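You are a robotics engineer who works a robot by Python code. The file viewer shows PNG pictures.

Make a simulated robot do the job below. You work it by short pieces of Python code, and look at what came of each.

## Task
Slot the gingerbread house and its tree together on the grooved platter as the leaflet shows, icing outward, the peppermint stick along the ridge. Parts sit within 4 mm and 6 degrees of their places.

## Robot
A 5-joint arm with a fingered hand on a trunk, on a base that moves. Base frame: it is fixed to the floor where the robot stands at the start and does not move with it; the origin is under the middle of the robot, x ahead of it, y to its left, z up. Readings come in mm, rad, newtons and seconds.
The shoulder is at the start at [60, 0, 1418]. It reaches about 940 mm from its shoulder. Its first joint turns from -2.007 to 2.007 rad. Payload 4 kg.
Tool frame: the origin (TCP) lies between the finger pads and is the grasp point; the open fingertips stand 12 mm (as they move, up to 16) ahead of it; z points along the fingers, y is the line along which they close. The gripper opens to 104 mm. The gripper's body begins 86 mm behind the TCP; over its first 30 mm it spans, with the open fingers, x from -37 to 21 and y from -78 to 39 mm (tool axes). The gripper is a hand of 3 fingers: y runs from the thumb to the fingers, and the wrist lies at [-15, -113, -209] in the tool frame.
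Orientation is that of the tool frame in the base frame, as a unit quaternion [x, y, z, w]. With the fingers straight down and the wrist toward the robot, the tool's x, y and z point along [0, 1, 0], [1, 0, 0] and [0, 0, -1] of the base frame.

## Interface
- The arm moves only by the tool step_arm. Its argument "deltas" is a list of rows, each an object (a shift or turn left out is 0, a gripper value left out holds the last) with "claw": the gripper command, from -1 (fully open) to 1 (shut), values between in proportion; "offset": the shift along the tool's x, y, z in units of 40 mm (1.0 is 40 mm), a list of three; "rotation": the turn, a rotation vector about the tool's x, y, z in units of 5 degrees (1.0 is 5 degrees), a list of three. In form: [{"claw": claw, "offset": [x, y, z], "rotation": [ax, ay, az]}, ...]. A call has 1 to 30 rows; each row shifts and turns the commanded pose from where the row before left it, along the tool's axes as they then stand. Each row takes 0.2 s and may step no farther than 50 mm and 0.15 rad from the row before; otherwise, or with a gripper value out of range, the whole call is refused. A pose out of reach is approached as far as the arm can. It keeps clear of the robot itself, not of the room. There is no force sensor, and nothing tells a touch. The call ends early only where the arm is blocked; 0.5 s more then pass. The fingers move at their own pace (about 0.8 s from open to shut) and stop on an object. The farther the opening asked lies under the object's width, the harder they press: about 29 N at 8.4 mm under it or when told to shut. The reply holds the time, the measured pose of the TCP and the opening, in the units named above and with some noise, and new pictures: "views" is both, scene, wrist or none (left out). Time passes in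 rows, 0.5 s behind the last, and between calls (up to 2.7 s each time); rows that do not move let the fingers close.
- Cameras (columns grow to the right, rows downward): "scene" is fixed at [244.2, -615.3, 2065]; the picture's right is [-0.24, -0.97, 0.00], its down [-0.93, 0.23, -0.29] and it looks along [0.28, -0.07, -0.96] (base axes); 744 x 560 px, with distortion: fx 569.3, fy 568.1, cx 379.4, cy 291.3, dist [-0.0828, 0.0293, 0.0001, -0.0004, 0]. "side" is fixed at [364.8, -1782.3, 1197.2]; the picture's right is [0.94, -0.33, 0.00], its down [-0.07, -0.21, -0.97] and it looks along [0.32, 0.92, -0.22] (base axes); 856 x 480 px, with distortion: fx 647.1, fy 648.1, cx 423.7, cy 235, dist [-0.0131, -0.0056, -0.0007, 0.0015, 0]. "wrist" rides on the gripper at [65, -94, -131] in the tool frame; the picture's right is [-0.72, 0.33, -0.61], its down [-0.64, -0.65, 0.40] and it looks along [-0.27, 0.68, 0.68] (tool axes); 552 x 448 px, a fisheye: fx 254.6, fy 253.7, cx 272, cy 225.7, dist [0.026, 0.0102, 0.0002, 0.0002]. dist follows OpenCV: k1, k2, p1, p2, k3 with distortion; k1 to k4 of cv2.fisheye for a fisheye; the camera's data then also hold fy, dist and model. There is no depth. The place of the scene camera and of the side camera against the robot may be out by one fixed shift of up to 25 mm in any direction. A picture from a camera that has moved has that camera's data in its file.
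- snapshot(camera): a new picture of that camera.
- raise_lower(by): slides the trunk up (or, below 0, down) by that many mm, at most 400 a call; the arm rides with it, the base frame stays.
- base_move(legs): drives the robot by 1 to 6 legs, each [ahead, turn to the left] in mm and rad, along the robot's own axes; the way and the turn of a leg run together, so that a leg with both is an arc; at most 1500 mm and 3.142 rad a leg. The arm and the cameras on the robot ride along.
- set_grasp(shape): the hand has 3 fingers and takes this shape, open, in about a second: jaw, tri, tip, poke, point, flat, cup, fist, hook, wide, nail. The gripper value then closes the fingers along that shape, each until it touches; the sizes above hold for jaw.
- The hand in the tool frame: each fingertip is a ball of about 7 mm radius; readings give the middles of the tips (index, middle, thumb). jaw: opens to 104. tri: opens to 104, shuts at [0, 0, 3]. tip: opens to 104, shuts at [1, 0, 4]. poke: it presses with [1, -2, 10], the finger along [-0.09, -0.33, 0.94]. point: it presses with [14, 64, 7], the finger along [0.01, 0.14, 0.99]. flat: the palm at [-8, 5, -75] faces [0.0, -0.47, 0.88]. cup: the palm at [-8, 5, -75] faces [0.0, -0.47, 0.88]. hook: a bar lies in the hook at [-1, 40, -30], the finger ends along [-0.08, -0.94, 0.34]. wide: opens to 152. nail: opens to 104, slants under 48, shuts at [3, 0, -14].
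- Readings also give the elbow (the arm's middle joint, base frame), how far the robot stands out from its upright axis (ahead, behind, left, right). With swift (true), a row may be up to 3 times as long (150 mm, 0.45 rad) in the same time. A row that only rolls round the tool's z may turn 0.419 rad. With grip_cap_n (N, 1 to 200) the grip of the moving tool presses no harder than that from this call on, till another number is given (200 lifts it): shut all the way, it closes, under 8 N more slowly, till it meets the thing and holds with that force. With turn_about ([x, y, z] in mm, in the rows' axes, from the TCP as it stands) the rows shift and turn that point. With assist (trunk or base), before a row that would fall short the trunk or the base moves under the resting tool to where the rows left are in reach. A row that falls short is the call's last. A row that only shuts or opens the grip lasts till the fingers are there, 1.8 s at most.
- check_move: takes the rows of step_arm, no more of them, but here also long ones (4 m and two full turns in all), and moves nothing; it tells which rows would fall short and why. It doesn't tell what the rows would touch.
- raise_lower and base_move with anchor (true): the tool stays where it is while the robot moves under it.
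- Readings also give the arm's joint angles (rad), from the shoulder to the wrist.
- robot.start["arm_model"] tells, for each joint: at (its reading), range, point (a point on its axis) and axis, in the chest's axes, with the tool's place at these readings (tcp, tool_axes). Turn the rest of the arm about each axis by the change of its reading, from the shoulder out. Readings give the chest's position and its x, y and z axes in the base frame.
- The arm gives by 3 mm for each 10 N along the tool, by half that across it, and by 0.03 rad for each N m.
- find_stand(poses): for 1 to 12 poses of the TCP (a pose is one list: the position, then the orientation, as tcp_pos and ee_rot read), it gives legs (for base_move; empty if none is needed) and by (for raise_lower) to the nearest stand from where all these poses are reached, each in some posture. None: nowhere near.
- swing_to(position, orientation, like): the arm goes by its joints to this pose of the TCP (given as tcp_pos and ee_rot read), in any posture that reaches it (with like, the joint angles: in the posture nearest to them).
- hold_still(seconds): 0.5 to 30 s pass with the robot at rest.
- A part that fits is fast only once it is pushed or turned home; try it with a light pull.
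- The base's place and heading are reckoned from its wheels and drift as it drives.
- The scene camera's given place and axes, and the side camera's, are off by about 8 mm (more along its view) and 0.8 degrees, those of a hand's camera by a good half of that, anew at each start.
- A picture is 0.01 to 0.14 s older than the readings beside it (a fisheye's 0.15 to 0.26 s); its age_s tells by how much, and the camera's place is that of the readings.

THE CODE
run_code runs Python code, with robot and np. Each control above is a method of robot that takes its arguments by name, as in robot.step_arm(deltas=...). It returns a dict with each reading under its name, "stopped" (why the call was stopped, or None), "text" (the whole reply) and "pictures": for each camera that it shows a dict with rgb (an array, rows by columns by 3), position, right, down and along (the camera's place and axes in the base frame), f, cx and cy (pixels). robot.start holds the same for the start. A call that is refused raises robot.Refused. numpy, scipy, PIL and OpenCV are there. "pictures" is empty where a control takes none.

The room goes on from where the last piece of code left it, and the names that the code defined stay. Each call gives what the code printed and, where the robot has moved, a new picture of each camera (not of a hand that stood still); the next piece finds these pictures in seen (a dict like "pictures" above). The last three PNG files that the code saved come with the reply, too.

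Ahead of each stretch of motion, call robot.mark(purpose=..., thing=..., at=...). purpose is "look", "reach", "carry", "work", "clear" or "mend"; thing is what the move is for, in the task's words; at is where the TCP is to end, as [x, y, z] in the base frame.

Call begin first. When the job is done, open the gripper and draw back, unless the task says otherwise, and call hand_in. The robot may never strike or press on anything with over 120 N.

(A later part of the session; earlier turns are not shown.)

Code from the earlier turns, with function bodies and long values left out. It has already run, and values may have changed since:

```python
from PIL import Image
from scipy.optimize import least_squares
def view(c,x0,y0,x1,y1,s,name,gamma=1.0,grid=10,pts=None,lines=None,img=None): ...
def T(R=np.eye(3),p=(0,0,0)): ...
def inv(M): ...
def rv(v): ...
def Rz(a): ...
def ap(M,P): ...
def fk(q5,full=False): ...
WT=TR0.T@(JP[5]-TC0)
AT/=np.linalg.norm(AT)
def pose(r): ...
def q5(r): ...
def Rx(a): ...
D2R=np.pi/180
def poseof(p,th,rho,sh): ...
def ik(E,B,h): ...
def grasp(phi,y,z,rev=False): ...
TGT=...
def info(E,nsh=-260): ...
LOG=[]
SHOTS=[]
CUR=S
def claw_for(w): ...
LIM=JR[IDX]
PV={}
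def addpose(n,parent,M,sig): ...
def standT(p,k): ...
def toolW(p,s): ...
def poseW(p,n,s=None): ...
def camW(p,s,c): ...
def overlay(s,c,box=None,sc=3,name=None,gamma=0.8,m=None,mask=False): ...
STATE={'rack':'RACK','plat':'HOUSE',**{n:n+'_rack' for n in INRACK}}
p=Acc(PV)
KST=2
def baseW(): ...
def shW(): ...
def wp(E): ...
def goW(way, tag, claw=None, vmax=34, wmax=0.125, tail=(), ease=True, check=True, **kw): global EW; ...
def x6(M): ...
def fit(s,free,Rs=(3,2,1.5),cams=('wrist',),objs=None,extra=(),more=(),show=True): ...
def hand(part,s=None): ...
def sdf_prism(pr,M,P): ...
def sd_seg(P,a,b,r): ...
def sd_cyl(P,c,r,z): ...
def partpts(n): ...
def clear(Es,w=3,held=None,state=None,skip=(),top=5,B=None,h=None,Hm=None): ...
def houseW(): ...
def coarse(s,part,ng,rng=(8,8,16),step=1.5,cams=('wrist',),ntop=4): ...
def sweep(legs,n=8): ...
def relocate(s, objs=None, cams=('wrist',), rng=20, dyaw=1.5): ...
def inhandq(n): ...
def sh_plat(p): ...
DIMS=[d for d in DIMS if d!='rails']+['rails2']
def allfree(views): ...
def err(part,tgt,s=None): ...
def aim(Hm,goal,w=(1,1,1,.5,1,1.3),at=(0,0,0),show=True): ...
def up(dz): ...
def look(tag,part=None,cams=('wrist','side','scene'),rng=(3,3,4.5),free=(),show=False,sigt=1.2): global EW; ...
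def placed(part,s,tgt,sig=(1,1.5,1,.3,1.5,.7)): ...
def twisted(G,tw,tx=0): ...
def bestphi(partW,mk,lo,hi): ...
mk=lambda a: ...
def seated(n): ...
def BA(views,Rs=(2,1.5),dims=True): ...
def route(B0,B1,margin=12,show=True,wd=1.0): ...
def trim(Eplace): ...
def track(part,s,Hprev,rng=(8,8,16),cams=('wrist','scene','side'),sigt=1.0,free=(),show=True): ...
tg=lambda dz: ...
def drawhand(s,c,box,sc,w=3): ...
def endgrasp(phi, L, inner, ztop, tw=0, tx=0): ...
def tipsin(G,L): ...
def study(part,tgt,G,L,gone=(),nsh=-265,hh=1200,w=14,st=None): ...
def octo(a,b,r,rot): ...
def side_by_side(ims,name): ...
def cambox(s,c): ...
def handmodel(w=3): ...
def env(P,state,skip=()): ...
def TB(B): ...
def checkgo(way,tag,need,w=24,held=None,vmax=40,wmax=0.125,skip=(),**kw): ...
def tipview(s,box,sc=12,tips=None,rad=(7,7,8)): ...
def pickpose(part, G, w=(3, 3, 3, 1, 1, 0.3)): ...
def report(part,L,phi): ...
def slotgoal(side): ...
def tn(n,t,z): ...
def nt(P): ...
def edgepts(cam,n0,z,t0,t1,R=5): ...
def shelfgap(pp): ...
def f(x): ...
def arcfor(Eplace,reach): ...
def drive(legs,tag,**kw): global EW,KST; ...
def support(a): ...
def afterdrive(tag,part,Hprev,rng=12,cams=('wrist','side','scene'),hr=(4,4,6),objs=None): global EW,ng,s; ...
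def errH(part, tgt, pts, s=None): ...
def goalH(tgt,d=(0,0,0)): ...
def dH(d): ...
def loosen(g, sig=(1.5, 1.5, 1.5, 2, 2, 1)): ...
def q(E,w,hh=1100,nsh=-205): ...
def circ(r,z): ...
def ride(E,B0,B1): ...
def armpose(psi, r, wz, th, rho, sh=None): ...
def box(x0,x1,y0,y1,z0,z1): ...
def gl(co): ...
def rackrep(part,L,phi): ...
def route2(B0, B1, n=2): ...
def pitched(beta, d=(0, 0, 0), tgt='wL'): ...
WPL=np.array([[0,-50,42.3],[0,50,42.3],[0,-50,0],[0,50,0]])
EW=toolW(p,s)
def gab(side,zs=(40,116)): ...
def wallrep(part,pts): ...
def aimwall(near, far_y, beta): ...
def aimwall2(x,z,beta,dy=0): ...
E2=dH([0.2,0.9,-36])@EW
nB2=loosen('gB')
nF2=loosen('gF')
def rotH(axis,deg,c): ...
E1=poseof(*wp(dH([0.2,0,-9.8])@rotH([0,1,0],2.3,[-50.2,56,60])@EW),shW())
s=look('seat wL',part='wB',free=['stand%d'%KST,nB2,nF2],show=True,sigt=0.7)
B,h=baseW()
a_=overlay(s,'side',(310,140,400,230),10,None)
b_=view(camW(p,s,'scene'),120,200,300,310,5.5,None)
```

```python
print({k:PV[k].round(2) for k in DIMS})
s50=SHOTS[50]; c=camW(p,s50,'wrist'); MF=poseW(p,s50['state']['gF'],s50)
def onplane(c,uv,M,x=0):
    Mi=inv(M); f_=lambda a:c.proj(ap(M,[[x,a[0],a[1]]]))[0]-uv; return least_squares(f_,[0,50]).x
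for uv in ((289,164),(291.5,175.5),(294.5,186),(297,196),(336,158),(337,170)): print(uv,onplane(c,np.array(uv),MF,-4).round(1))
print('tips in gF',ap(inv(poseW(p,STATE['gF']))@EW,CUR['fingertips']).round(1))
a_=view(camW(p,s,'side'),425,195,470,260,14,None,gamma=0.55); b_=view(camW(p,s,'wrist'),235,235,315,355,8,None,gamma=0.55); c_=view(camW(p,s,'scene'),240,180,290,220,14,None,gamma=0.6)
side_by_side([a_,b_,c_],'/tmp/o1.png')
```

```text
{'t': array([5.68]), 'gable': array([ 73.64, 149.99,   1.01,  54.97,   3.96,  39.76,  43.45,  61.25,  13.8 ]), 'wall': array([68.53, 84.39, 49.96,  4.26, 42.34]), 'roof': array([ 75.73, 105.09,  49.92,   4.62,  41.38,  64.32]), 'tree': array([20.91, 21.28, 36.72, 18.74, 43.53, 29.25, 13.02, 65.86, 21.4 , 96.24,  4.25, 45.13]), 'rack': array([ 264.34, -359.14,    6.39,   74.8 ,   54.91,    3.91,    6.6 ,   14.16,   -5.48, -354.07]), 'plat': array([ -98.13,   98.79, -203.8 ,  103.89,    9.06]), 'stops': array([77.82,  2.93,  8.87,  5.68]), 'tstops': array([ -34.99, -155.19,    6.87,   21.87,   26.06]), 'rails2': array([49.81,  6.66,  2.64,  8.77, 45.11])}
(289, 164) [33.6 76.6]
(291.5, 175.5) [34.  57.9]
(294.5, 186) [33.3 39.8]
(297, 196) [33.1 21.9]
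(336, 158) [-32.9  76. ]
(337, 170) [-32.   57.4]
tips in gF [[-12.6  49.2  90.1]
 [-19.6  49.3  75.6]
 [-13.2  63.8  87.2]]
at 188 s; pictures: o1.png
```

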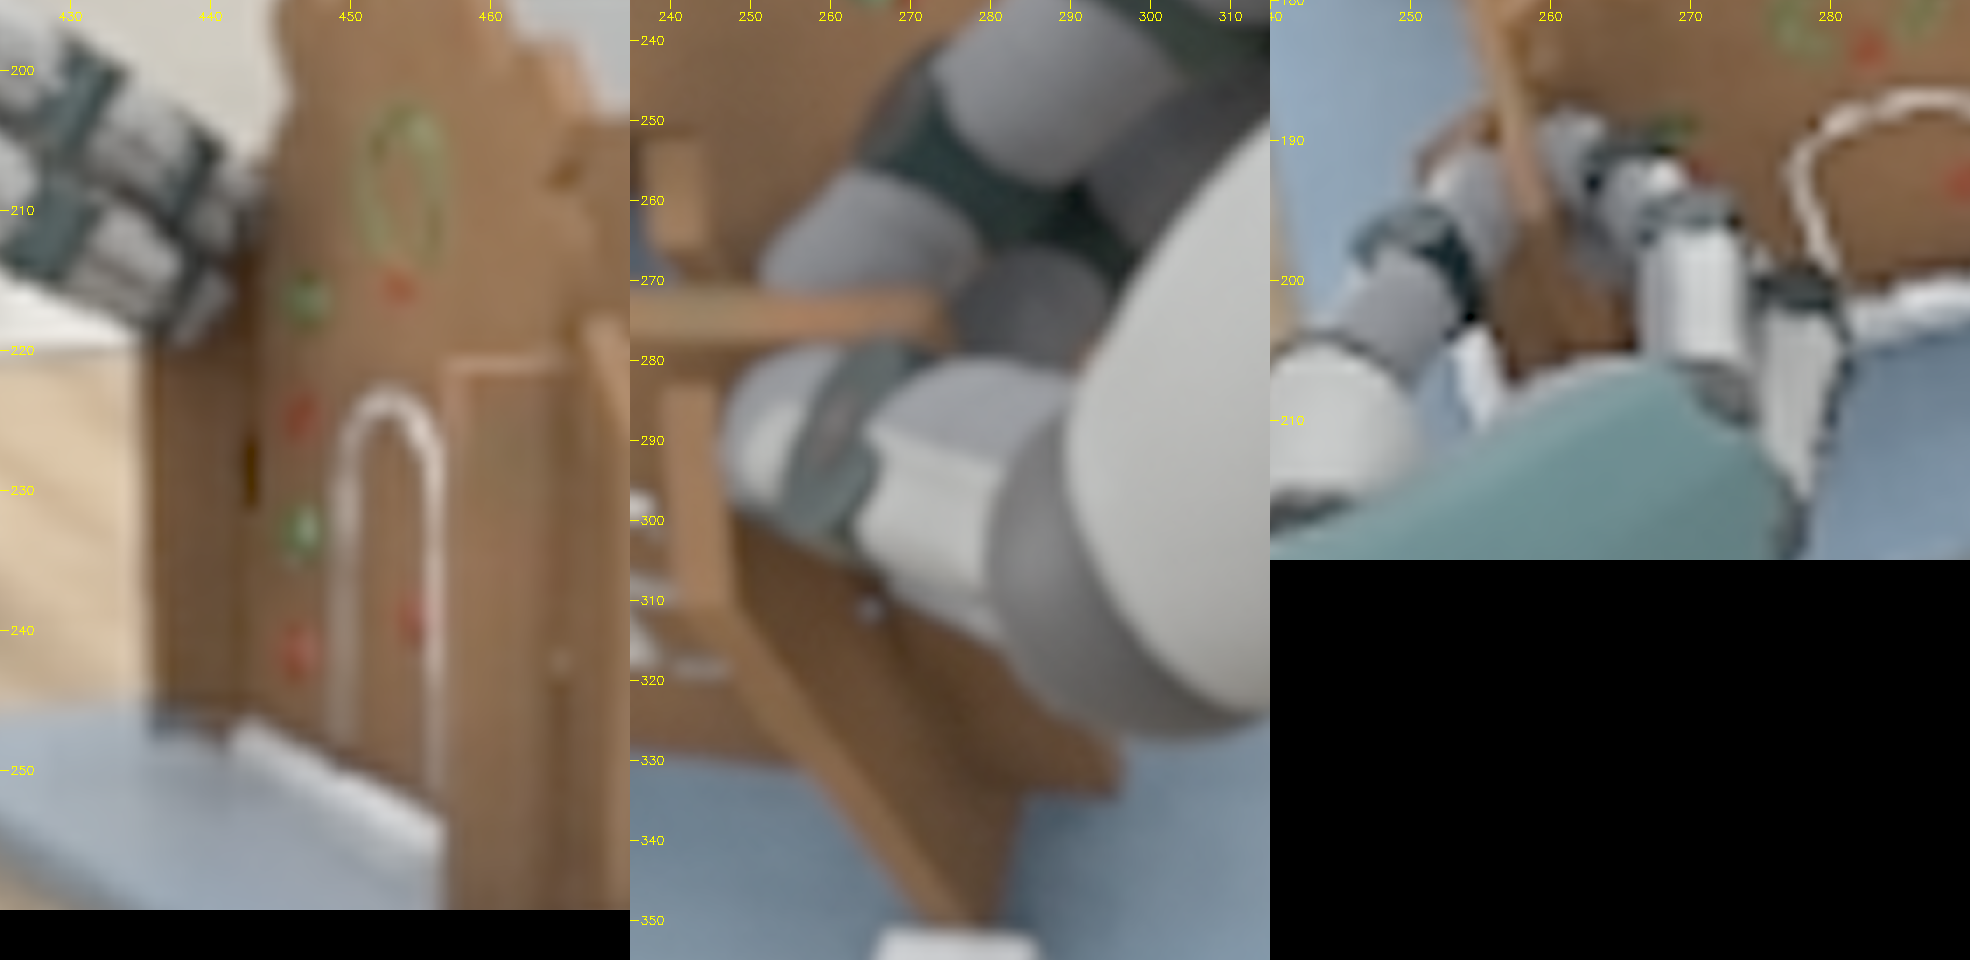

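```python
B,h=baseW()
print('plan',ik(E1,B,h)[0].round(4)); print('real',ik(EW,B,h)[0].round(4)); print('prev',ik(toolW(p,SHOTS[61]),B,h)[0].round(4))
ed=ap(poseW(p,'rB_rack'),[[0,y_,105] for y_ in (75,55,35,15,-5,-25)]); edA=ap(poseW(p,'rA_rack'),[[0,y_,105] for y_ in (-75,-55)])
for k_ in (61,62):
    Et=toolW(p,SHOTS[k_]); Pt=ap(inv(Et),np.r_[edA[::-1],ed]); d_=(Pt-WT)@AT; rad=np.linalg.norm(Pt-WT-np.outer(d_,AT),axis=1)
    print(k_,'along',d_.round(1),'radius',rad.round(1)); print(Pt.round(0).tolist())
print([(t,d['time'],d['chest position'],d['chest axes'][2]) for t,d in LOG if abs(d['chest axes'][2][0])+abs(d['chest axes'][2][1])>0.0004])
```

```text
plan [ 1.607  1.025  1.282 -0.321  1.234]
real [ 1.607  1.013  1.292 -0.333  1.236]
prev [ 1.608  1.011  1.304 -0.355  1.259]
61 along [ 36.6  48.9  67.1  79.3  91.6 103.8 116.1 128.3] radius [82.  69.  52.6 45.3 42.8 46.  53.8 64.6]
[[-59.0, -147.0, -138.0], [-58.0, -127.0, -138.0], [-58.0, -97.0, -137.0], [-58.0, -77.0, -137.0], [-58.0, -57.0, -137.0], [-58.0, -37.0, -137.0], [-58.0, -17.0, -136.0], [-57.0, 3.0, -136.0]]
62 along [ 36.   48.2  66.2  78.4  90.5 102.7 114.8 127. ] radius [83.5 70.6 54.3 47.1 44.6 47.5 55.1 65.7]
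[[-59.0, -148.0, -138.0], [-59.0, -128.0, -138.0], [-59.0, -99.0, -137.0], [-60.0, -79.0, -137.0], [-60.0, -59.0, -137.0], [-60.0, -39.0, -137.0], [-60.0, -19.0, -137.0], [-60.0, 1.0, -137.0]]
[('enter gB', 48.2, [186.5, -484.3, 1418.5], [0.0003, 0.0002, 1.0]), ('drive3', 64.3, [137.1, -592.3, 1418.8], [0.0003, 0.0005, 1.0]), ('drive4', 89.9, [204.5, 471.5, 1418.0], [0.0003, 0.0003, 1.0]), ('draw in wA', 107.2, [205.4, 470.3, 1108.3], [0.0003, -0.0002, 1.0]), ('trim wL', 175.7, [172.0, -9.6, 1107.9], [0.0006, 0.0005, 1.0]), ('seat wL', 188.1, [168.8, -9.7, 1108.5], [-0.0013, 0.0009, 1.0])]
at 188 s; pictures: none, as the robot has not moved
```

```python
for tag,d in LOG[-22:]:
    Cc=T(np.array(d['chest axes']).T,d['chest position']); Ef=Cc@fk(np.array(q5(d))); D=inv(Ef)@pose(d)
    print('%-16s'%tag,x6(D).round(2),d['elbow'])
```

```text
seat wR          [ 2.26  0.45  0.27 -0.03  0.01 -0.09] [407.5, -985.0, 1146.1]
open wR          [ 0.15 -0.3   0.71 -0.01  0.06 -0.06] [410.8, -980.4, 1147.6]
back wR          [-0.33 -0.66  0.29 -0.01  0.14  0.02] [391.8, -991.4, 1226.6]
arm for wB       [-0.91  1.81 -0.23 -0.01  0.06  0.1 ] [310.8, -1179.4, 1411.0]
drive wB         [ 0.77 -0.33 -0.93 -0.06  0.11  0.1 ] [166.3, -900.9, 1414.2]
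pre wB           [ 0.4  -1.43  0.67  0.01 -0.06  0.17] [298.0, -873.5, 1330.5]
down wB          [-0.26  0.04  0.62 -0.04 -0.02  0.02] [306.8, -859.9, 1318.8]
fine wB          [ 0.82  1.07  0.05 -0.1   0.07 -0.12] [308.2, -858.9, 1313.9]
shut wB          [ 0.4   1.2  -0.04 -0.02  0.15  0.15] [308.2, -858.9, 1313.9]
lift wB          [-0.03 -0.97  0.24 -0.04 -0.01 -0.07] [297.1, -869.8, 1331.9]
raise wB         [-0.98 -0.35  0.92  0.03 -0.14  0.1 ] [234.4, -943.6, 1409.9]
draw in wB       [-0.33 -0.97 -0.39 -0.06 -0.06  0.06] [160.5, -1017.5, 1442.9]
drive wL         [ 0.79 -0.04  0.02 -0.08 -0.03  0.01] [252.5, -6.2, 1443.0]
wL approach      [-1.28 -1.58 -0.52 -0.02 -0.05  0.05] [353.1, -131.2, 1372.3]
trim wL          [ 1.25  0.16 -0.2  -0.1   0.14 -0.05] [371.8, -107.8, 1374.4]
over wL          [-2.89 -1.27 -0.75  0.19 -0.11 -0.06] [404.8, -152.1, 1317.6]
align wL         [ 0.2  -0.31 -0.92  0.05  0.11  0.01] [412.6, -156.9, 1304.6]
lower wL         [-0.19  0.28 -0.85 -0.05  0.04 -0.03] [425.0, -165.3, 1283.7]
square wL        [ 0.13 -0.16 -1.3  -0.1   0.09  0.06] [423.5, -167.1, 1280.6]
mouth wL         [ 0.64  0.24 -0.68 -0.09 -0.09  0.09] [421.7, -172.4, 1276.6]
enter wL         [ 0.14  1.2  -0.56 -0.06 -0.04 -0.03] [433.1, -180.5, 1260.4]
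seat wL          [-0.96  0.01  1.81 -0.   -0.03  0.  ] [433.0, -178.7, 1257.3]
at 188 s; pictures: none, as the robot has not moved
```

```python
robot.mark(purpose='mend',thing='second side wall',at=[float(a) for a in np.array(CUR['tcp_pos'])+[0,0,2]])
r=goW([up(5)@EW],'ease wL',vmax=5,tail=[None,None],check=False)
print(r['chest axes'])
s=look('ease wL',part='wB',free=['stand%d'%KST,nB2,nF2],show=True,sigt=0.7)
report('wB',68.5,57); gab(1); wallrep('wB',WPL); clear([EW],w=6,skip=('wB',),top=5)
```

```text
rows 3 joint margins [0.35 1.32 1.26 1.68 1.77] max wrist dist 599 off 0.00 deg
ease wL t 189.2 stop None tcp [821.3, -502.8, 956.5] w 6.4 q [ 1.611  1.009  1.299 -0.332  1.232] base [172.5, -11.0, 0.848] chest [171.3, -10.5, 1108.6]
  reading - plan (tool axes) mm [-5.   0.6  2.7] deg [ 0.02 -0.23  0.12] tips [[5.5, 6.7, 2.1], [-11.2, 8.3, 3.1], [2.5, -6.9, 2.3]]
[[0.6665, 0.7455, 0.0001], [-0.7455, 0.6665, -0.0008], [-0.0007, 0.0005, 1.0]]
ease wL/wr n799 0.18 | ease wL/si n902 0.21 | ease wL/sc n669 0.20
   d_63 [-0.03 -0.04  0.02 -0.05 -0.02 -0.02] +- [0.5  0.59 0.57 0.1  0.07 0.07]
   wB_h63_g [ 0.46 -0.02 -0.19  0.25 -0.14 -0.2 ] +- [0.48 0.35 0.35 0.21 0.27 0.13]
   stand11 [31.42 10.98 -0.02 -0.01  0.   -1.02] +- [1.21 1.42 0.43 0.04 0.03 0.11]
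   gB_q61 [-0.61 -0.57  0.09  0.09 -0.01 -0.32] +- [0.33 0.29 0.17 0.15 0.17 0.17]
   gF_q61 [ 0.35  1.03  0.05 -0.03  1.14  0.1 ] +- [0.27 0.31 0.18 0.15 0.14 0.11]
  tool against plan [-4.91  0.32  2.45 -0.04 -0.25  0.11] d [-0.03 -0.04  0.02 -0.05 -0.02 -0.02]
  tips from end [10.2  2.  10.5] z [81.3 66.7 78.6] across [ 5.2  5.8 -8.4] | in hand [ 5.85 -0.37 -3.78]
  gF [[-47.6, 56.77, 40.07], [-46.1, 56.83, 116.06]]
  gB [[51.98, 55.55, 40.19], [51.88, 55.57, 116.19]]
  wB [[-49.2, 56.34, 51.85], [50.68, 55.81, 56.58], [-47.2, 55.82, 9.6], [52.68, 55.29, 14.33]]
  clear: index-gF 2.1@0, thumb-gF 3.3@0, middle-gF 10.2@0, ring-rB 11.2@0, palm-rB 18.9@0
at 189 s; pictures: scene, wrist, side
```

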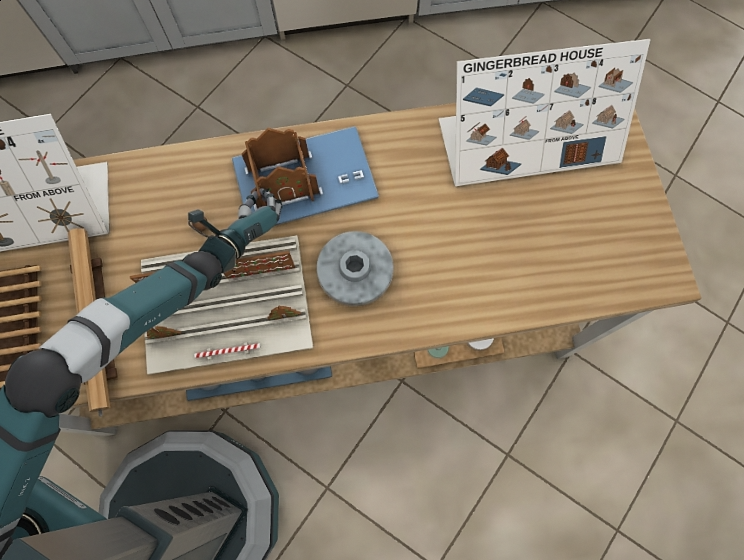

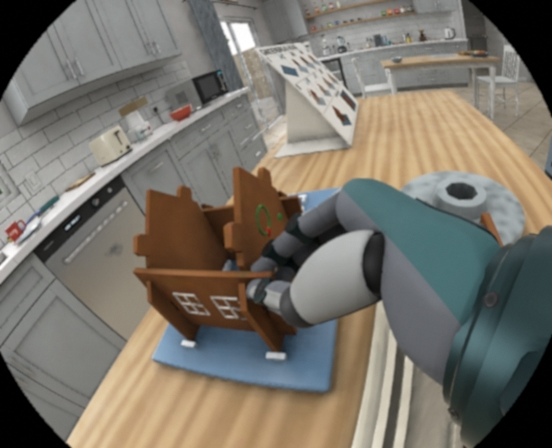

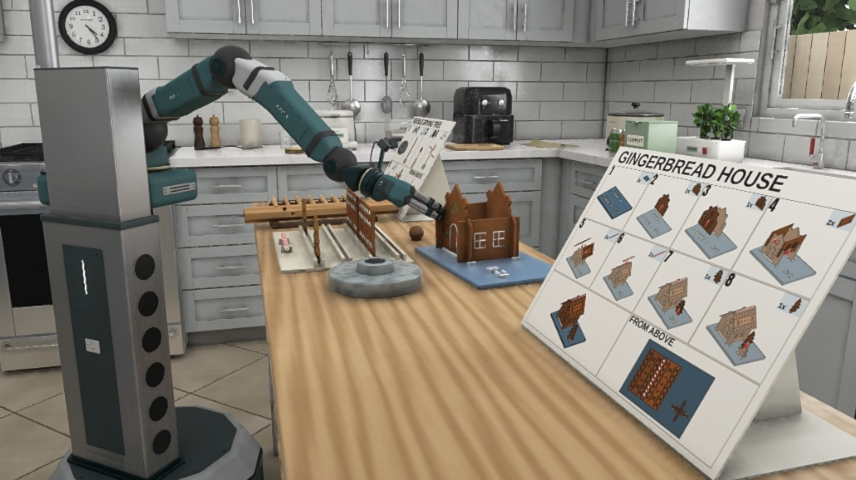

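```python
ims=[view(camW(p,SHOTS[k_],'wrist'),225,225,320,335,5,None,gamma=0.6) for k_ in (60,61,62,63)]
side_by_side(ims,'/tmp/o1.png')
ims=[view(camW(p,SHOTS[k_],'side'),335,160,460,230,7.5,None,gamma=0.7) for k_ in (61,62,63)]
Image.fromarray(np.vstack(ims)).save('/tmp/o2.png')
for k_ in (60,61,62,63):
    Et=toolW(p,SHOTS[k_]); print(k_,ap(Et,[[0,0,0],[0,-30,-86],[-15,-70,-150],WT]).round(1).tolist())
```

```text
60 [[844.1, -503.3, 992.3], [771.0, -467.1, 1032.8], [710.8, -422.1, 1049.5], [662.2, -374.5, 1077.1]]
61 [[842.7, -502.6, 958.7], [769.6, -466.6, 999.5], [709.6, -421.6, 1016.6], [661.1, -374.0, 1044.6]]
62 [[844.1, -502.6, 957.2], [771.6, -467.1, 999.5], [711.5, -422.7, 1017.7], [663.2, -375.5, 1046.6]]
63 [[843.7, -502.9, 956.7], [771.4, -467.6, 999.4], [711.4, -423.1, 1018.0], [663.2, -376.0, 1047.1]]
at 189 s; pictures: o1.png, o2.png
```

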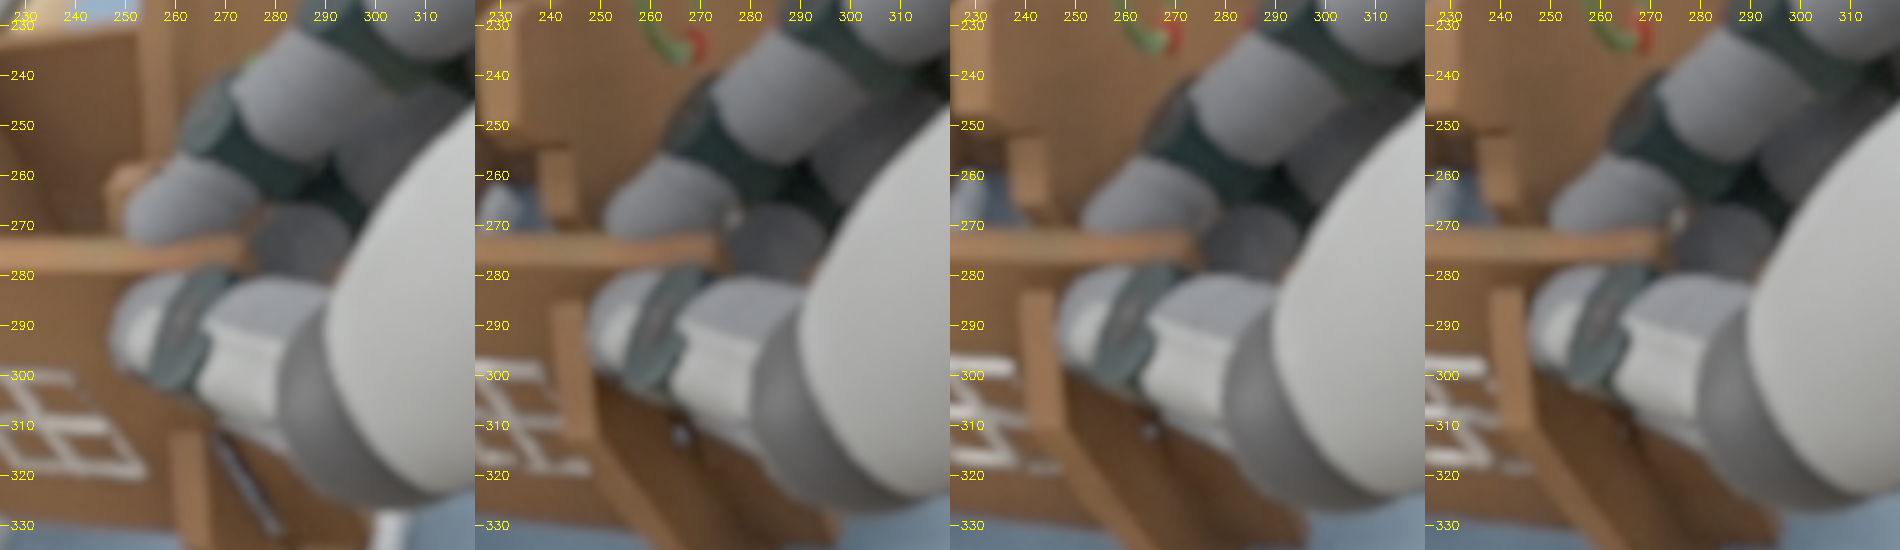

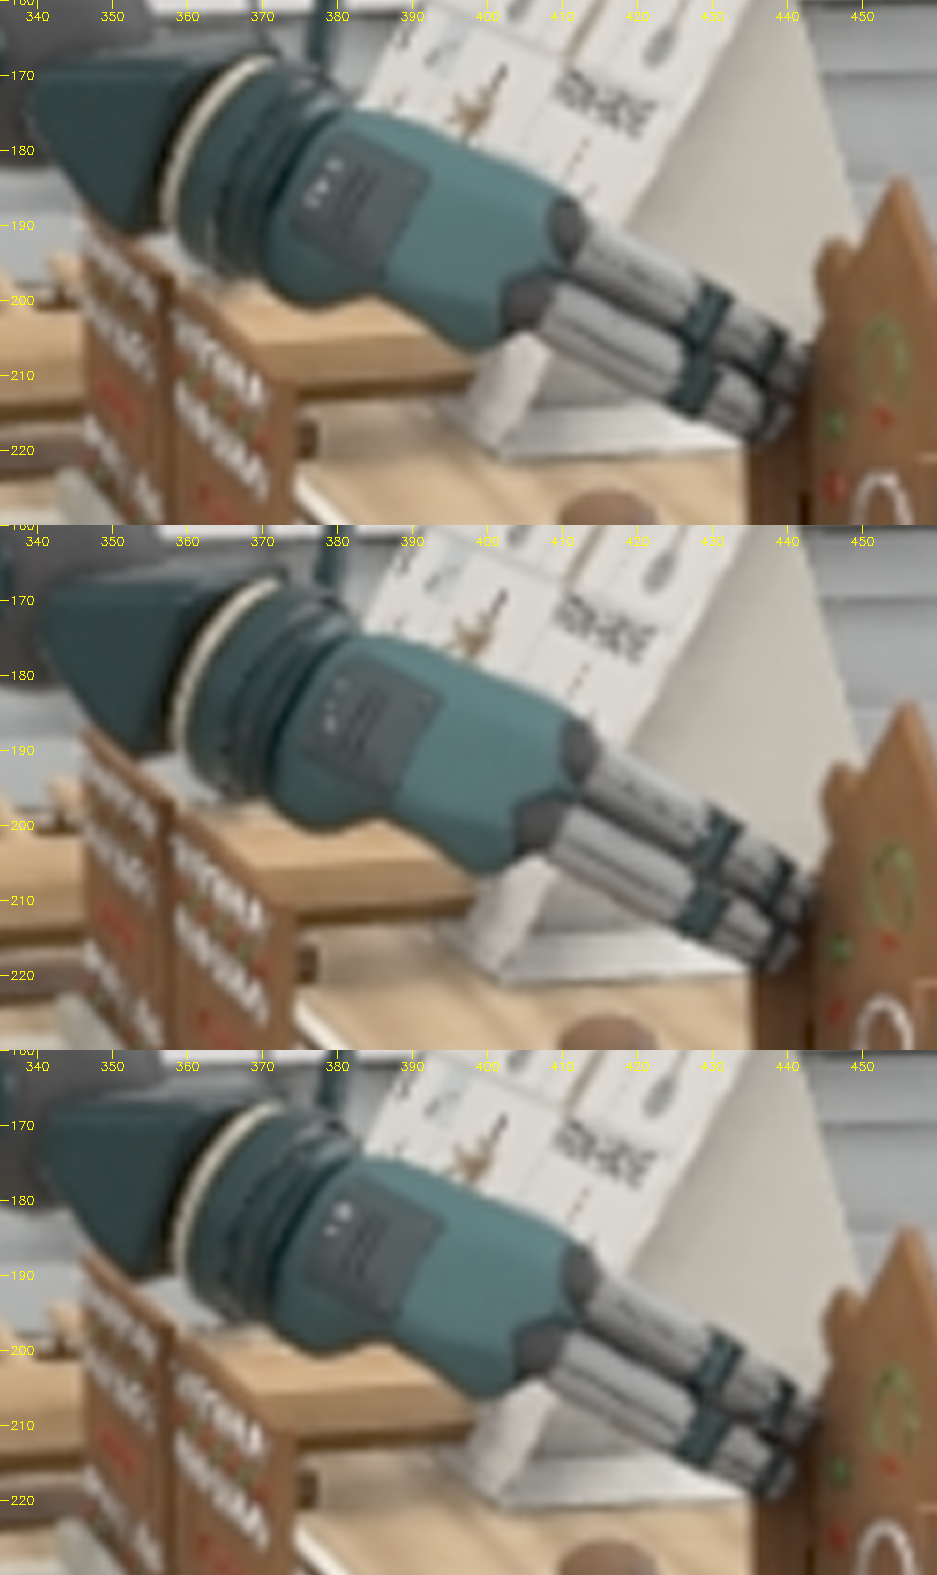

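```python
robot.mark(purpose='clear',thing='second side wall',at=[float(a) for a in np.array(CUR['tcp_pos'])+[-35,8,45]])
E_=EW.copy()
r=goW([dH([-1.0,0,5.5])@E_],'unload wL',vmax=5,tail=[None],check=False); print(r['chest axes'][2])
E_=EW.copy()
r=goW([dH([-2.5,0,1.5])@E_],'open wL',vmax=1.6,claw=(claw_for(6),claw_for(13)),tail=[claw_for(15),None],check=False); print(r['chest axes'][2])
E_=EW.copy()
r=goW([dH([-16,0,12])@E_,dH([-38,12,50])@E_],'back wL',vmax=14,tail=[None,None],check=False); print(r['chest axes'][2])
nL='wB_p64'; addpose(nL,'HOUSE',TGT['wL'],(2,2,3,2,2,1.5)); STATE['wB']=nL
nB2=loosen('gB'); nF2=loosen('gF'); nR2=loosen('wA'); STATE.update(gB=nB2,gF=nF2,wA=nR2)
EW=standT(p,KST)@pose(CUR)
s=look('back wL',free=['stand%d'%KST,nL,nB2,nF2,nR2],show=True)
ms,sd=fit(s,['stand%d'%KST,nL,nB2,nF2,nR2],cams=('wrist','side','scene'),show=False)
def housecheck(L=(('gB','gB'),('gF','gF'),('wA','wR'),('wB','wL'))):
    for a,t in L: print(a,x6(inv(houseW())@poseW(p,STATE[a])).round(2))
housecheck()
side_by_side([overlay(s,'wrist',(130,200,340,400),5,None),overlay(s,'side',(340,140,530,270),4.8,None)],'/tmp/o1.png')
```

```text
rows 3 joint margins [0.34 1.31 1.26 1.67 1.77] max wrist dist 597 off 0.00 deg
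unload wL t 190.6 stop None tcp [820.3, -502.1, 958.3] w 6.1 q [ 1.611  1.002  1.306 -0.325  1.232] base [172.5, -11.1, 0.848] chest [171.5, -11.4, 1109.2]
  reading - plan (tool axes) mm [-3.3 -0.5  2.1] deg [ 0.17 -0.5   0.06] tips [[5.5, 6.7, 2.1], [-11.2, 8.3, 3.1], [0.5, -7.2, 1.9]]
[0.0002, -0.0002, 1.0]
rows 3 joint margins [0.34 1.3  1.24 1.67 1.77] max wrist dist 595 off 0.00 deg
open wL t 192.2 stop None tcp [819.6, -501.2, 959.9] w 13.8 q [ 1.611  0.995  1.312 -0.326  1.23 ] base [172.5, -11.0, 0.848] chest [171.5, -11.3, 1109.2]
  reading - plan (tool axes) mm [-2.4 -1.7  3.6] deg [ 0.16 -0.46 -0.01] tips [[5.0, 13.8, 3.6], [-10.8, 14.0, 4.5], [-0.4, -15.5, 2.5]]
[0.0001, -0.0001, 1.0]
rows 6 joint margins [0.32 1.12 1.05 1.66 1.77] max wrist dist 590 off 0.00 deg
back wL t 193.9 stop None tcp [779.0, -493.1, 1008.8] w 13.4 q [ 1.639  0.808  1.504 -0.326  1.213] base [172.5, -11.0, 0.848] chest [171.5, -11.3, 1109.2]
  reading - plan (tool axes) mm [-4.2 -0.7  2.6] deg [ 0.22 -0.59  0.2 ] tips [[5.0, 13.8, 3.6], [-10.8, 14.9, 4.3], [-0.4, -15.5, 2.5]]
[0.0001, -0.0001, 1.0]
back wL/wr n764 0.20 | back wL/si n921 0.18 | back wL/sc n687 0.20
   d_64 [-0.03 -0.05  0.02 -0.06 -0.11 -0.02] +- [0.51 0.59 0.57 0.1  0.07 0.08]
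   stand11 [31.09 11.22 -0.03 -0.01  0.01 -1.07] +- [1.23 1.42 0.43 0.04 0.03 0.11]
   wB_p64 [ 0.65 -0.83 -0.78 -0.02 -1.    0.31] +- [0.74 0.42 0.33 0.47 0.52 0.3 ]
   gB_q64 [ 0.82 -0.91  0.19 -0.01  0.04  0.58] +- [0.35 0.36 0.2  0.19 0.19 0.18]
   gF_q64 [-0.56 -0.11  0.16 -0.05 -1.2   0.45] +- [0.29 0.38 0.23 0.2  0.15 0.15]
   wA_q64 [-0.18 -0.81  0.74  0.25  0.02 -0.4 ] +- [0.79 0.45 0.28 0.36 0.59 0.25]
  tool against plan [ 1.13 -0.49  0.56 -0.04 -0.08 -0.09] d [-0.03 -0.05  0.02 -0.06 -0.11 -0.02]
gB [ 50.35   1.51   0.37  -0.16   0.02 179.67]
gF [-49.62   1.7    0.31  -0.11  -0.08  -0.26]
wA [ -0.46 -54.46   0.89  -0.05   0.49  89.04]
wB [  0.43  54.97  -0.84  -0.9   -0.67 -90.52]
at 194 s; pictures: scene, wrist, side, o1.png
```

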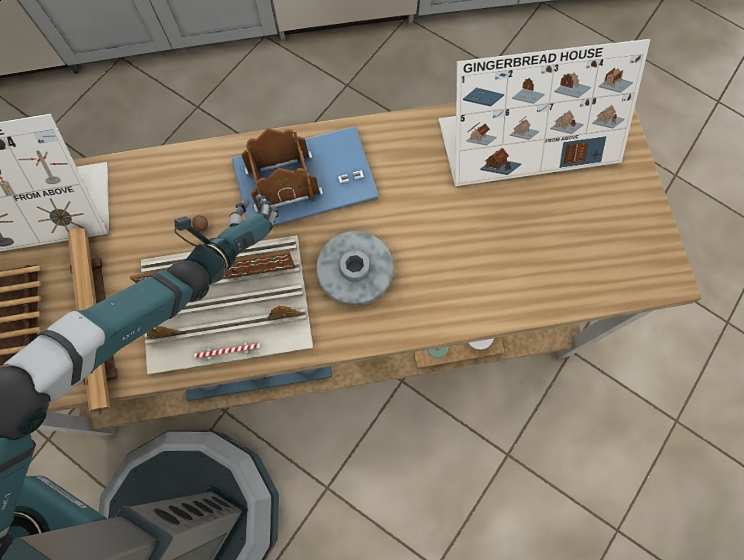

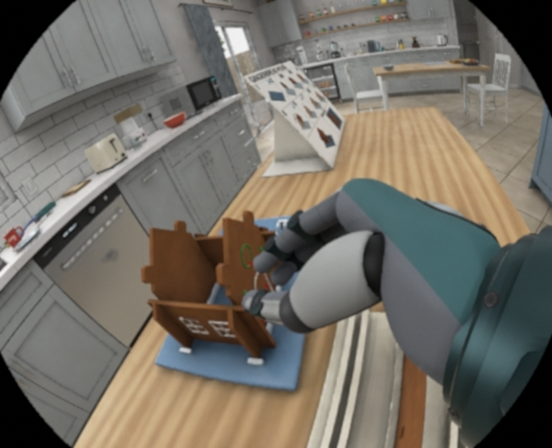

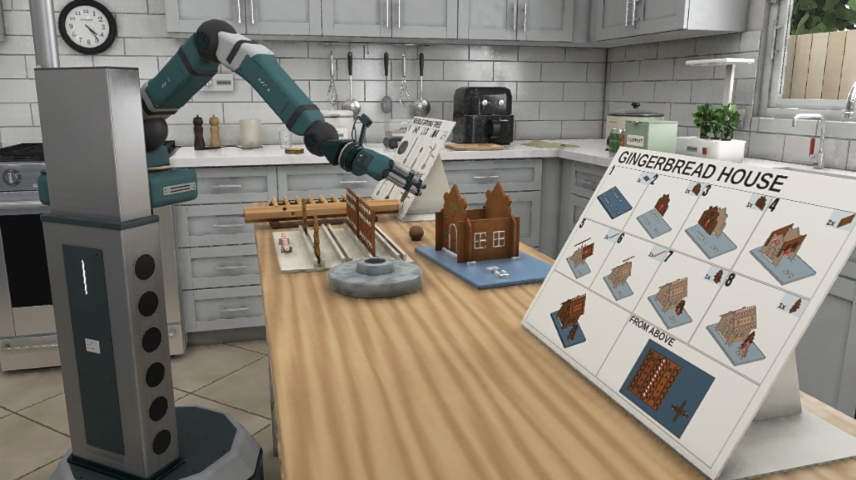

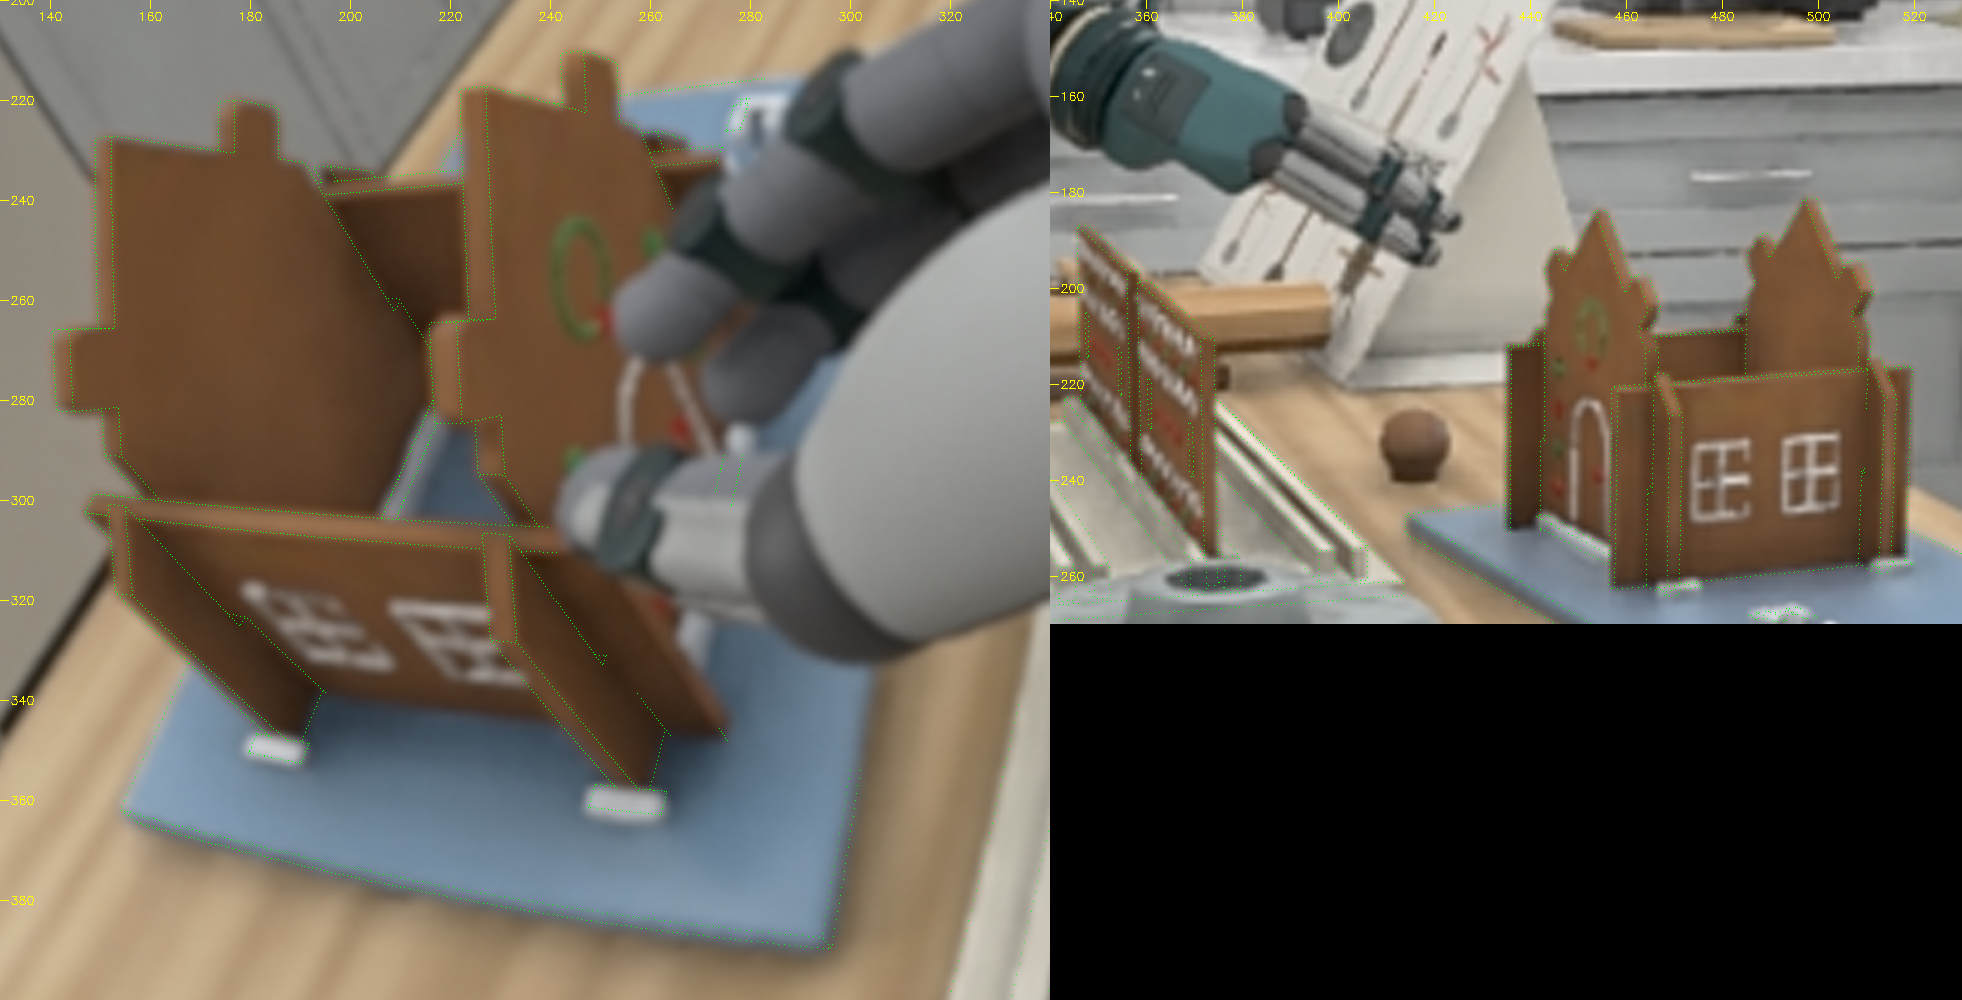

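```python
def roofgoal(side,stop=1.0,lift=0):
    # side +1: left slope, -1: right slope; stop: gap of the top edge below the apex; lift: along the roof's normal
    Hw=inv(houseW()); F=Hw@poseW(p,STATE['gF']); Bk=Hw@poseW(p,STATE['gB']); A_=PV['gable'][1]; sm=52.35/np.sqrt(2)
    a=ap(F,[0,side*sm,A_-sm]); b=ap(Bk,[0,-side*sm,A_-sm]); m=(a+b)/2; yaw=np.arctan2(b[1]-a[1],b[0]-a[0])
    R=Rz(yaw)@Rx(side*np.pi/4)@Rz(-side*np.pi/2); H_=PV['roof'][1]
    return T(R,m)@T(p=[-PV['t'][0]/2-lift,0,52.35-stop-H_])
TGT['rR']=roofgoal(-1); TGT['rL']=roofgoal(1)
for k_ in ('rR','rL'): print(k_,ap(TGT[k_],[[2.84,0,105.1],[-2.84,0,105.1],[2.84,0,0],[0,50,52]]).round(1).tolist())
for phi in (-8,-12,-16,-20,-25,-30):
    for tx in (0,3):
        G=twisted(grasp(phi,10.5,88),0,0); G2=twisted(grasp(phi,10.5,88),0,tx)
        print(phi,tx,'pick',info(poseW(p,'rA_rack')@G,-270),'| place',info(goalH('rR')@G2,-270))
print(baseW(),shW(),LIM)
```

```text
rR [[0.1, 1.0, 149.7], [0.1, -3.0, 153.7], [-0.2, -73.3, 75.4], [-50.0, -38.3, 114.1]]
rL [[0.2, 2.4, 149.6], [0.3, 6.4, 153.6], [0.5, 76.7, 75.3], [50.4, 41.8, 114.1]]
-8 0 pick psi -14.3 th 142.4 roll  -13.2 reach  390 wrist z 1165 shoulder  220  -161 | place psi -47.1 th 170.0 roll -145.4 reach  940 wrist z 1238 shoulder  242   183
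-8 3 pick psi -14.3 th 142.4 roll  -13.2 reach  390 wrist z 1165 shoulder  220  -161 | place psi -34.3 th 172.3 roll -132.8 reach  796 wrist z 1241 shoulder  226   -68
-12 0 pick psi -19.3 th 141.5 roll  -19.6 reach  398 wrist z 1164 shoulder  223  -111 | place psi -34.2 th 168.0 roll -135.2 reach  776 wrist z 1237 shoulder  226   -70
-12 3 pick psi -19.3 th 141.5 roll  -19.6 reach  398 wrist z 1164 shoulder  223  -111 | place psi -22.1 th 169.9 roll -123.3 reach  708 wrist z 1240 shoulder  214  -252
-16 0 pick psi -23.9 th 140.3 roll  -25.6 reach  408 wrist z 1161 shoulder  226   -62 | place psi -24.9 th 165.6 roll -128.5 reach  702 wrist z 1235 shoulder  217  -214
-16 3 pick psi -23.9 th 140.3 roll  -25.6 reach  408 wrist z 1161 shoulder  226   -62 | place psi -14.2 th 167.2 roll -118.1 reach  669 wrist z 1238 shoulder  207  -357
-20 0 pick psi -28.3 th 138.8 roll  -31.3 reach  421 wrist z 1158 shoulder  230   -14 | place psi -17.9 th 163.0 roll -124.2 reach  661 wrist z 1233 shoulder  210  -309
-20 3 pick psi -28.3 th 138.8 roll  -31.3 reach  421 wrist z 1158 shoulder  230   -14 | place psi  -8.6 th 164.5 roll -115.3 reach  647 wrist z 1236 shoulder  203  -428
-25 0 pick psi -33.2 th 136.5 roll  -37.9 reach  440 wrist z 1152 shoulder  233    44 | place psi -11.2 th 159.6 roll -120.9 reach  630 wrist z 1228 shoulder  205  -395
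-25 3 pick psi -33.2 th 136.5 roll  -37.9 reach  440 wrist z 1152 shoulder  233    44 | place psi  -3.3 th 161.0 roll -113.4 reach  628 wrist z 1232 shoulder  199  -493
-30 0 pick psi -37.4 th 133.9 roll  -44.0 reach  461 wrist z 1145 shoulder  237   100 | place psi  -5.9 th 156.1 roll -119.0 reach  609 wrist z 1223 shoulder  201  -461
-30 3 pick psi -37.4 th 133.9 roll  -44.0 reach  461 wrist z 1145 shoulder  237   100 | place psi   1.0 th 157.5 roll -112.7 reach  615 wrist z 1227 shoulder  195  -545
(array([202.869,   0.156,   0.822]), np.float64(1109.1727805866228)) [ 243.697   44.124 1109.173] [[-1.955  1.955]
 [-0.314  2.705]
 [ 0.035  2.566]
 [-2.007  2.007]
 [-3.002  3.002]]
at 194 s; pictures: none, as the robot has not moved
```

```python
mkA=lambda a:twisted(grasp(a,10.5,88),-1.5,2)
phiA=bestphi(poseW(p,'rA_rack'),mkA,-40,-10); GrA=mkA(phiA); print(phiA,ap(GrA,[[6,8,3],[-11,8,1.7],[0,-7,1.7]]).round(1).tolist())
study('rA','rR',GrA,75.7,nsh=-280,hh=1109,w=16)
Eg=pickpose('rA',GrA); Epre=Eg@T(p=[0,0,-42]); Em=T(p=[10,-25,30])@Eg@T(p=[0,0,-60])
Em=poseof(Em[:3,3],wp(Em)[1],wp(Em)[2]+0.35,shW())
robot.mark(purpose='reach',thing='roof',at=[float(a) for a in (inv(standT(p,KST))@Eg)[:3,3]])
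r=checkgo([Em,Epre],'pre rA',12,w=24,vmax=40,wmax=0.14,claw=claw_for(24),tail=[None,None])
s=look('pre rA',free=['stand%d'%KST],show=True)
nn='rA_chk2'; addpose(nn,'W',poseW(p,'rA_rack'),(1,1,.3,.2,2,.7)); STATE['rA']=s['state']['rA']=nn; fit(s,[nn,'stand%d'%KST],Rs=(2,1.5),cams=('side','scene','wrist')); EW=toolW(p,s)
Eg=pickpose('rA',GrA); print((inv(EW)@Eg)[:3,3].round(2))
overlay(s,'wrist',(100,130,400,400),4,'/tmp/o1.png')
```

```text
-26.456077521715947 [[8.3, 14.5, 83.0], [7.8, -0.2, 91.7], [-6.9, 9.8, 86.2]]
rA rR from end [61.2 75.  66. ] z [83. 91. 86.]
  pick  psi -33.7 th 133.6 roll  -38.0 reach  445 wrist z 1145 shoulder  224    57  clear: index-rack 62.1@0, thumb-rack 64.1@0, thumb-tA 68.4@0, middle-rack 69.7@0
  place psi  -3.5 th 158.7 roll -113.4 reach  630 wrist z 1229 shoulder  189  -490  clear: index-gF 7.5@0, middle-gF 27.9@0, thumb-gF 29.3@0, palm-gF 39.2@0
  best reachable error [-0.  0. -0.  0. -0. -0.]
  clear: index-rA 14.3@15, thumb-rA 17.1@15, middle-rA 20.1@15, index-gF 52.2@0, middle-gF 57.2@0
rows 16 joint margins [0.32 0.6  0.49 1.7  1.85] max wrist dist 549 off 0.00 deg
pre rA t 197.7 stop None tcp [683.5, -260.3, 993.1] w 22.0 q [ 1.384  0.325  2.073 -0.07  -0.635] base [172.5, -11.0, 0.848] chest [171.4, -11.2, 1109.2]
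  reading - plan (tool axes) mm [ 1.3  0.6 -0.4] deg [-0.18 -0.    0.18] tips [[6.7, 18.8, 3.8], [-10.8, 19.2, 3.8], [0.4, -20.1, 3.1]]
pre rA/wr n1013 0.16 | pre rA/si n918 0.17 | pre rA/sc n1259 0.17
   d_65 [ 0.05 -0.01  0.21 -0.01 -0.17 -0.01] +- [0.57 0.59 0.47 0.07 0.05 0.1 ]
   stand11 [30.96  8.06 -0.15 -0.01  0.01 -1.02] +- [0.95 1.25 0.41 0.04 0.03 0.11]
  tool against plan [ 1.34  1.16 -0.71 -0.18 -0.19  0.14] d [ 0.05 -0.01  0.21 -0.01 -0.17 -0.01]
pre rA/si n918 0.17 | pre rA/sc n1258 0.17 | pre rA/wr n1018 0.16
   d_65 [ 0.08 -0.02  0.29 -0.06 -0.17  0.01] +- [0.57 0.59 0.47 0.07 0.05 0.1 ]
   rA_chk2 [ 0.23 -0.08 -0.    0.04 -0.22  0.12] +- [0.3  0.29 0.24 0.13 0.2  0.11]
   stand11 [30.87  7.88 -0.21 -0.01  0.01 -1.01] +- [0.95 1.26 0.41 0.04 0.03 0.11]
  best reachable error [-0.   -0.    0.    0.   -0.    0.01]
[ 0.42 -2.04 41.37]
at 198 s; pictures: scene, wrist, side, o1.png
```

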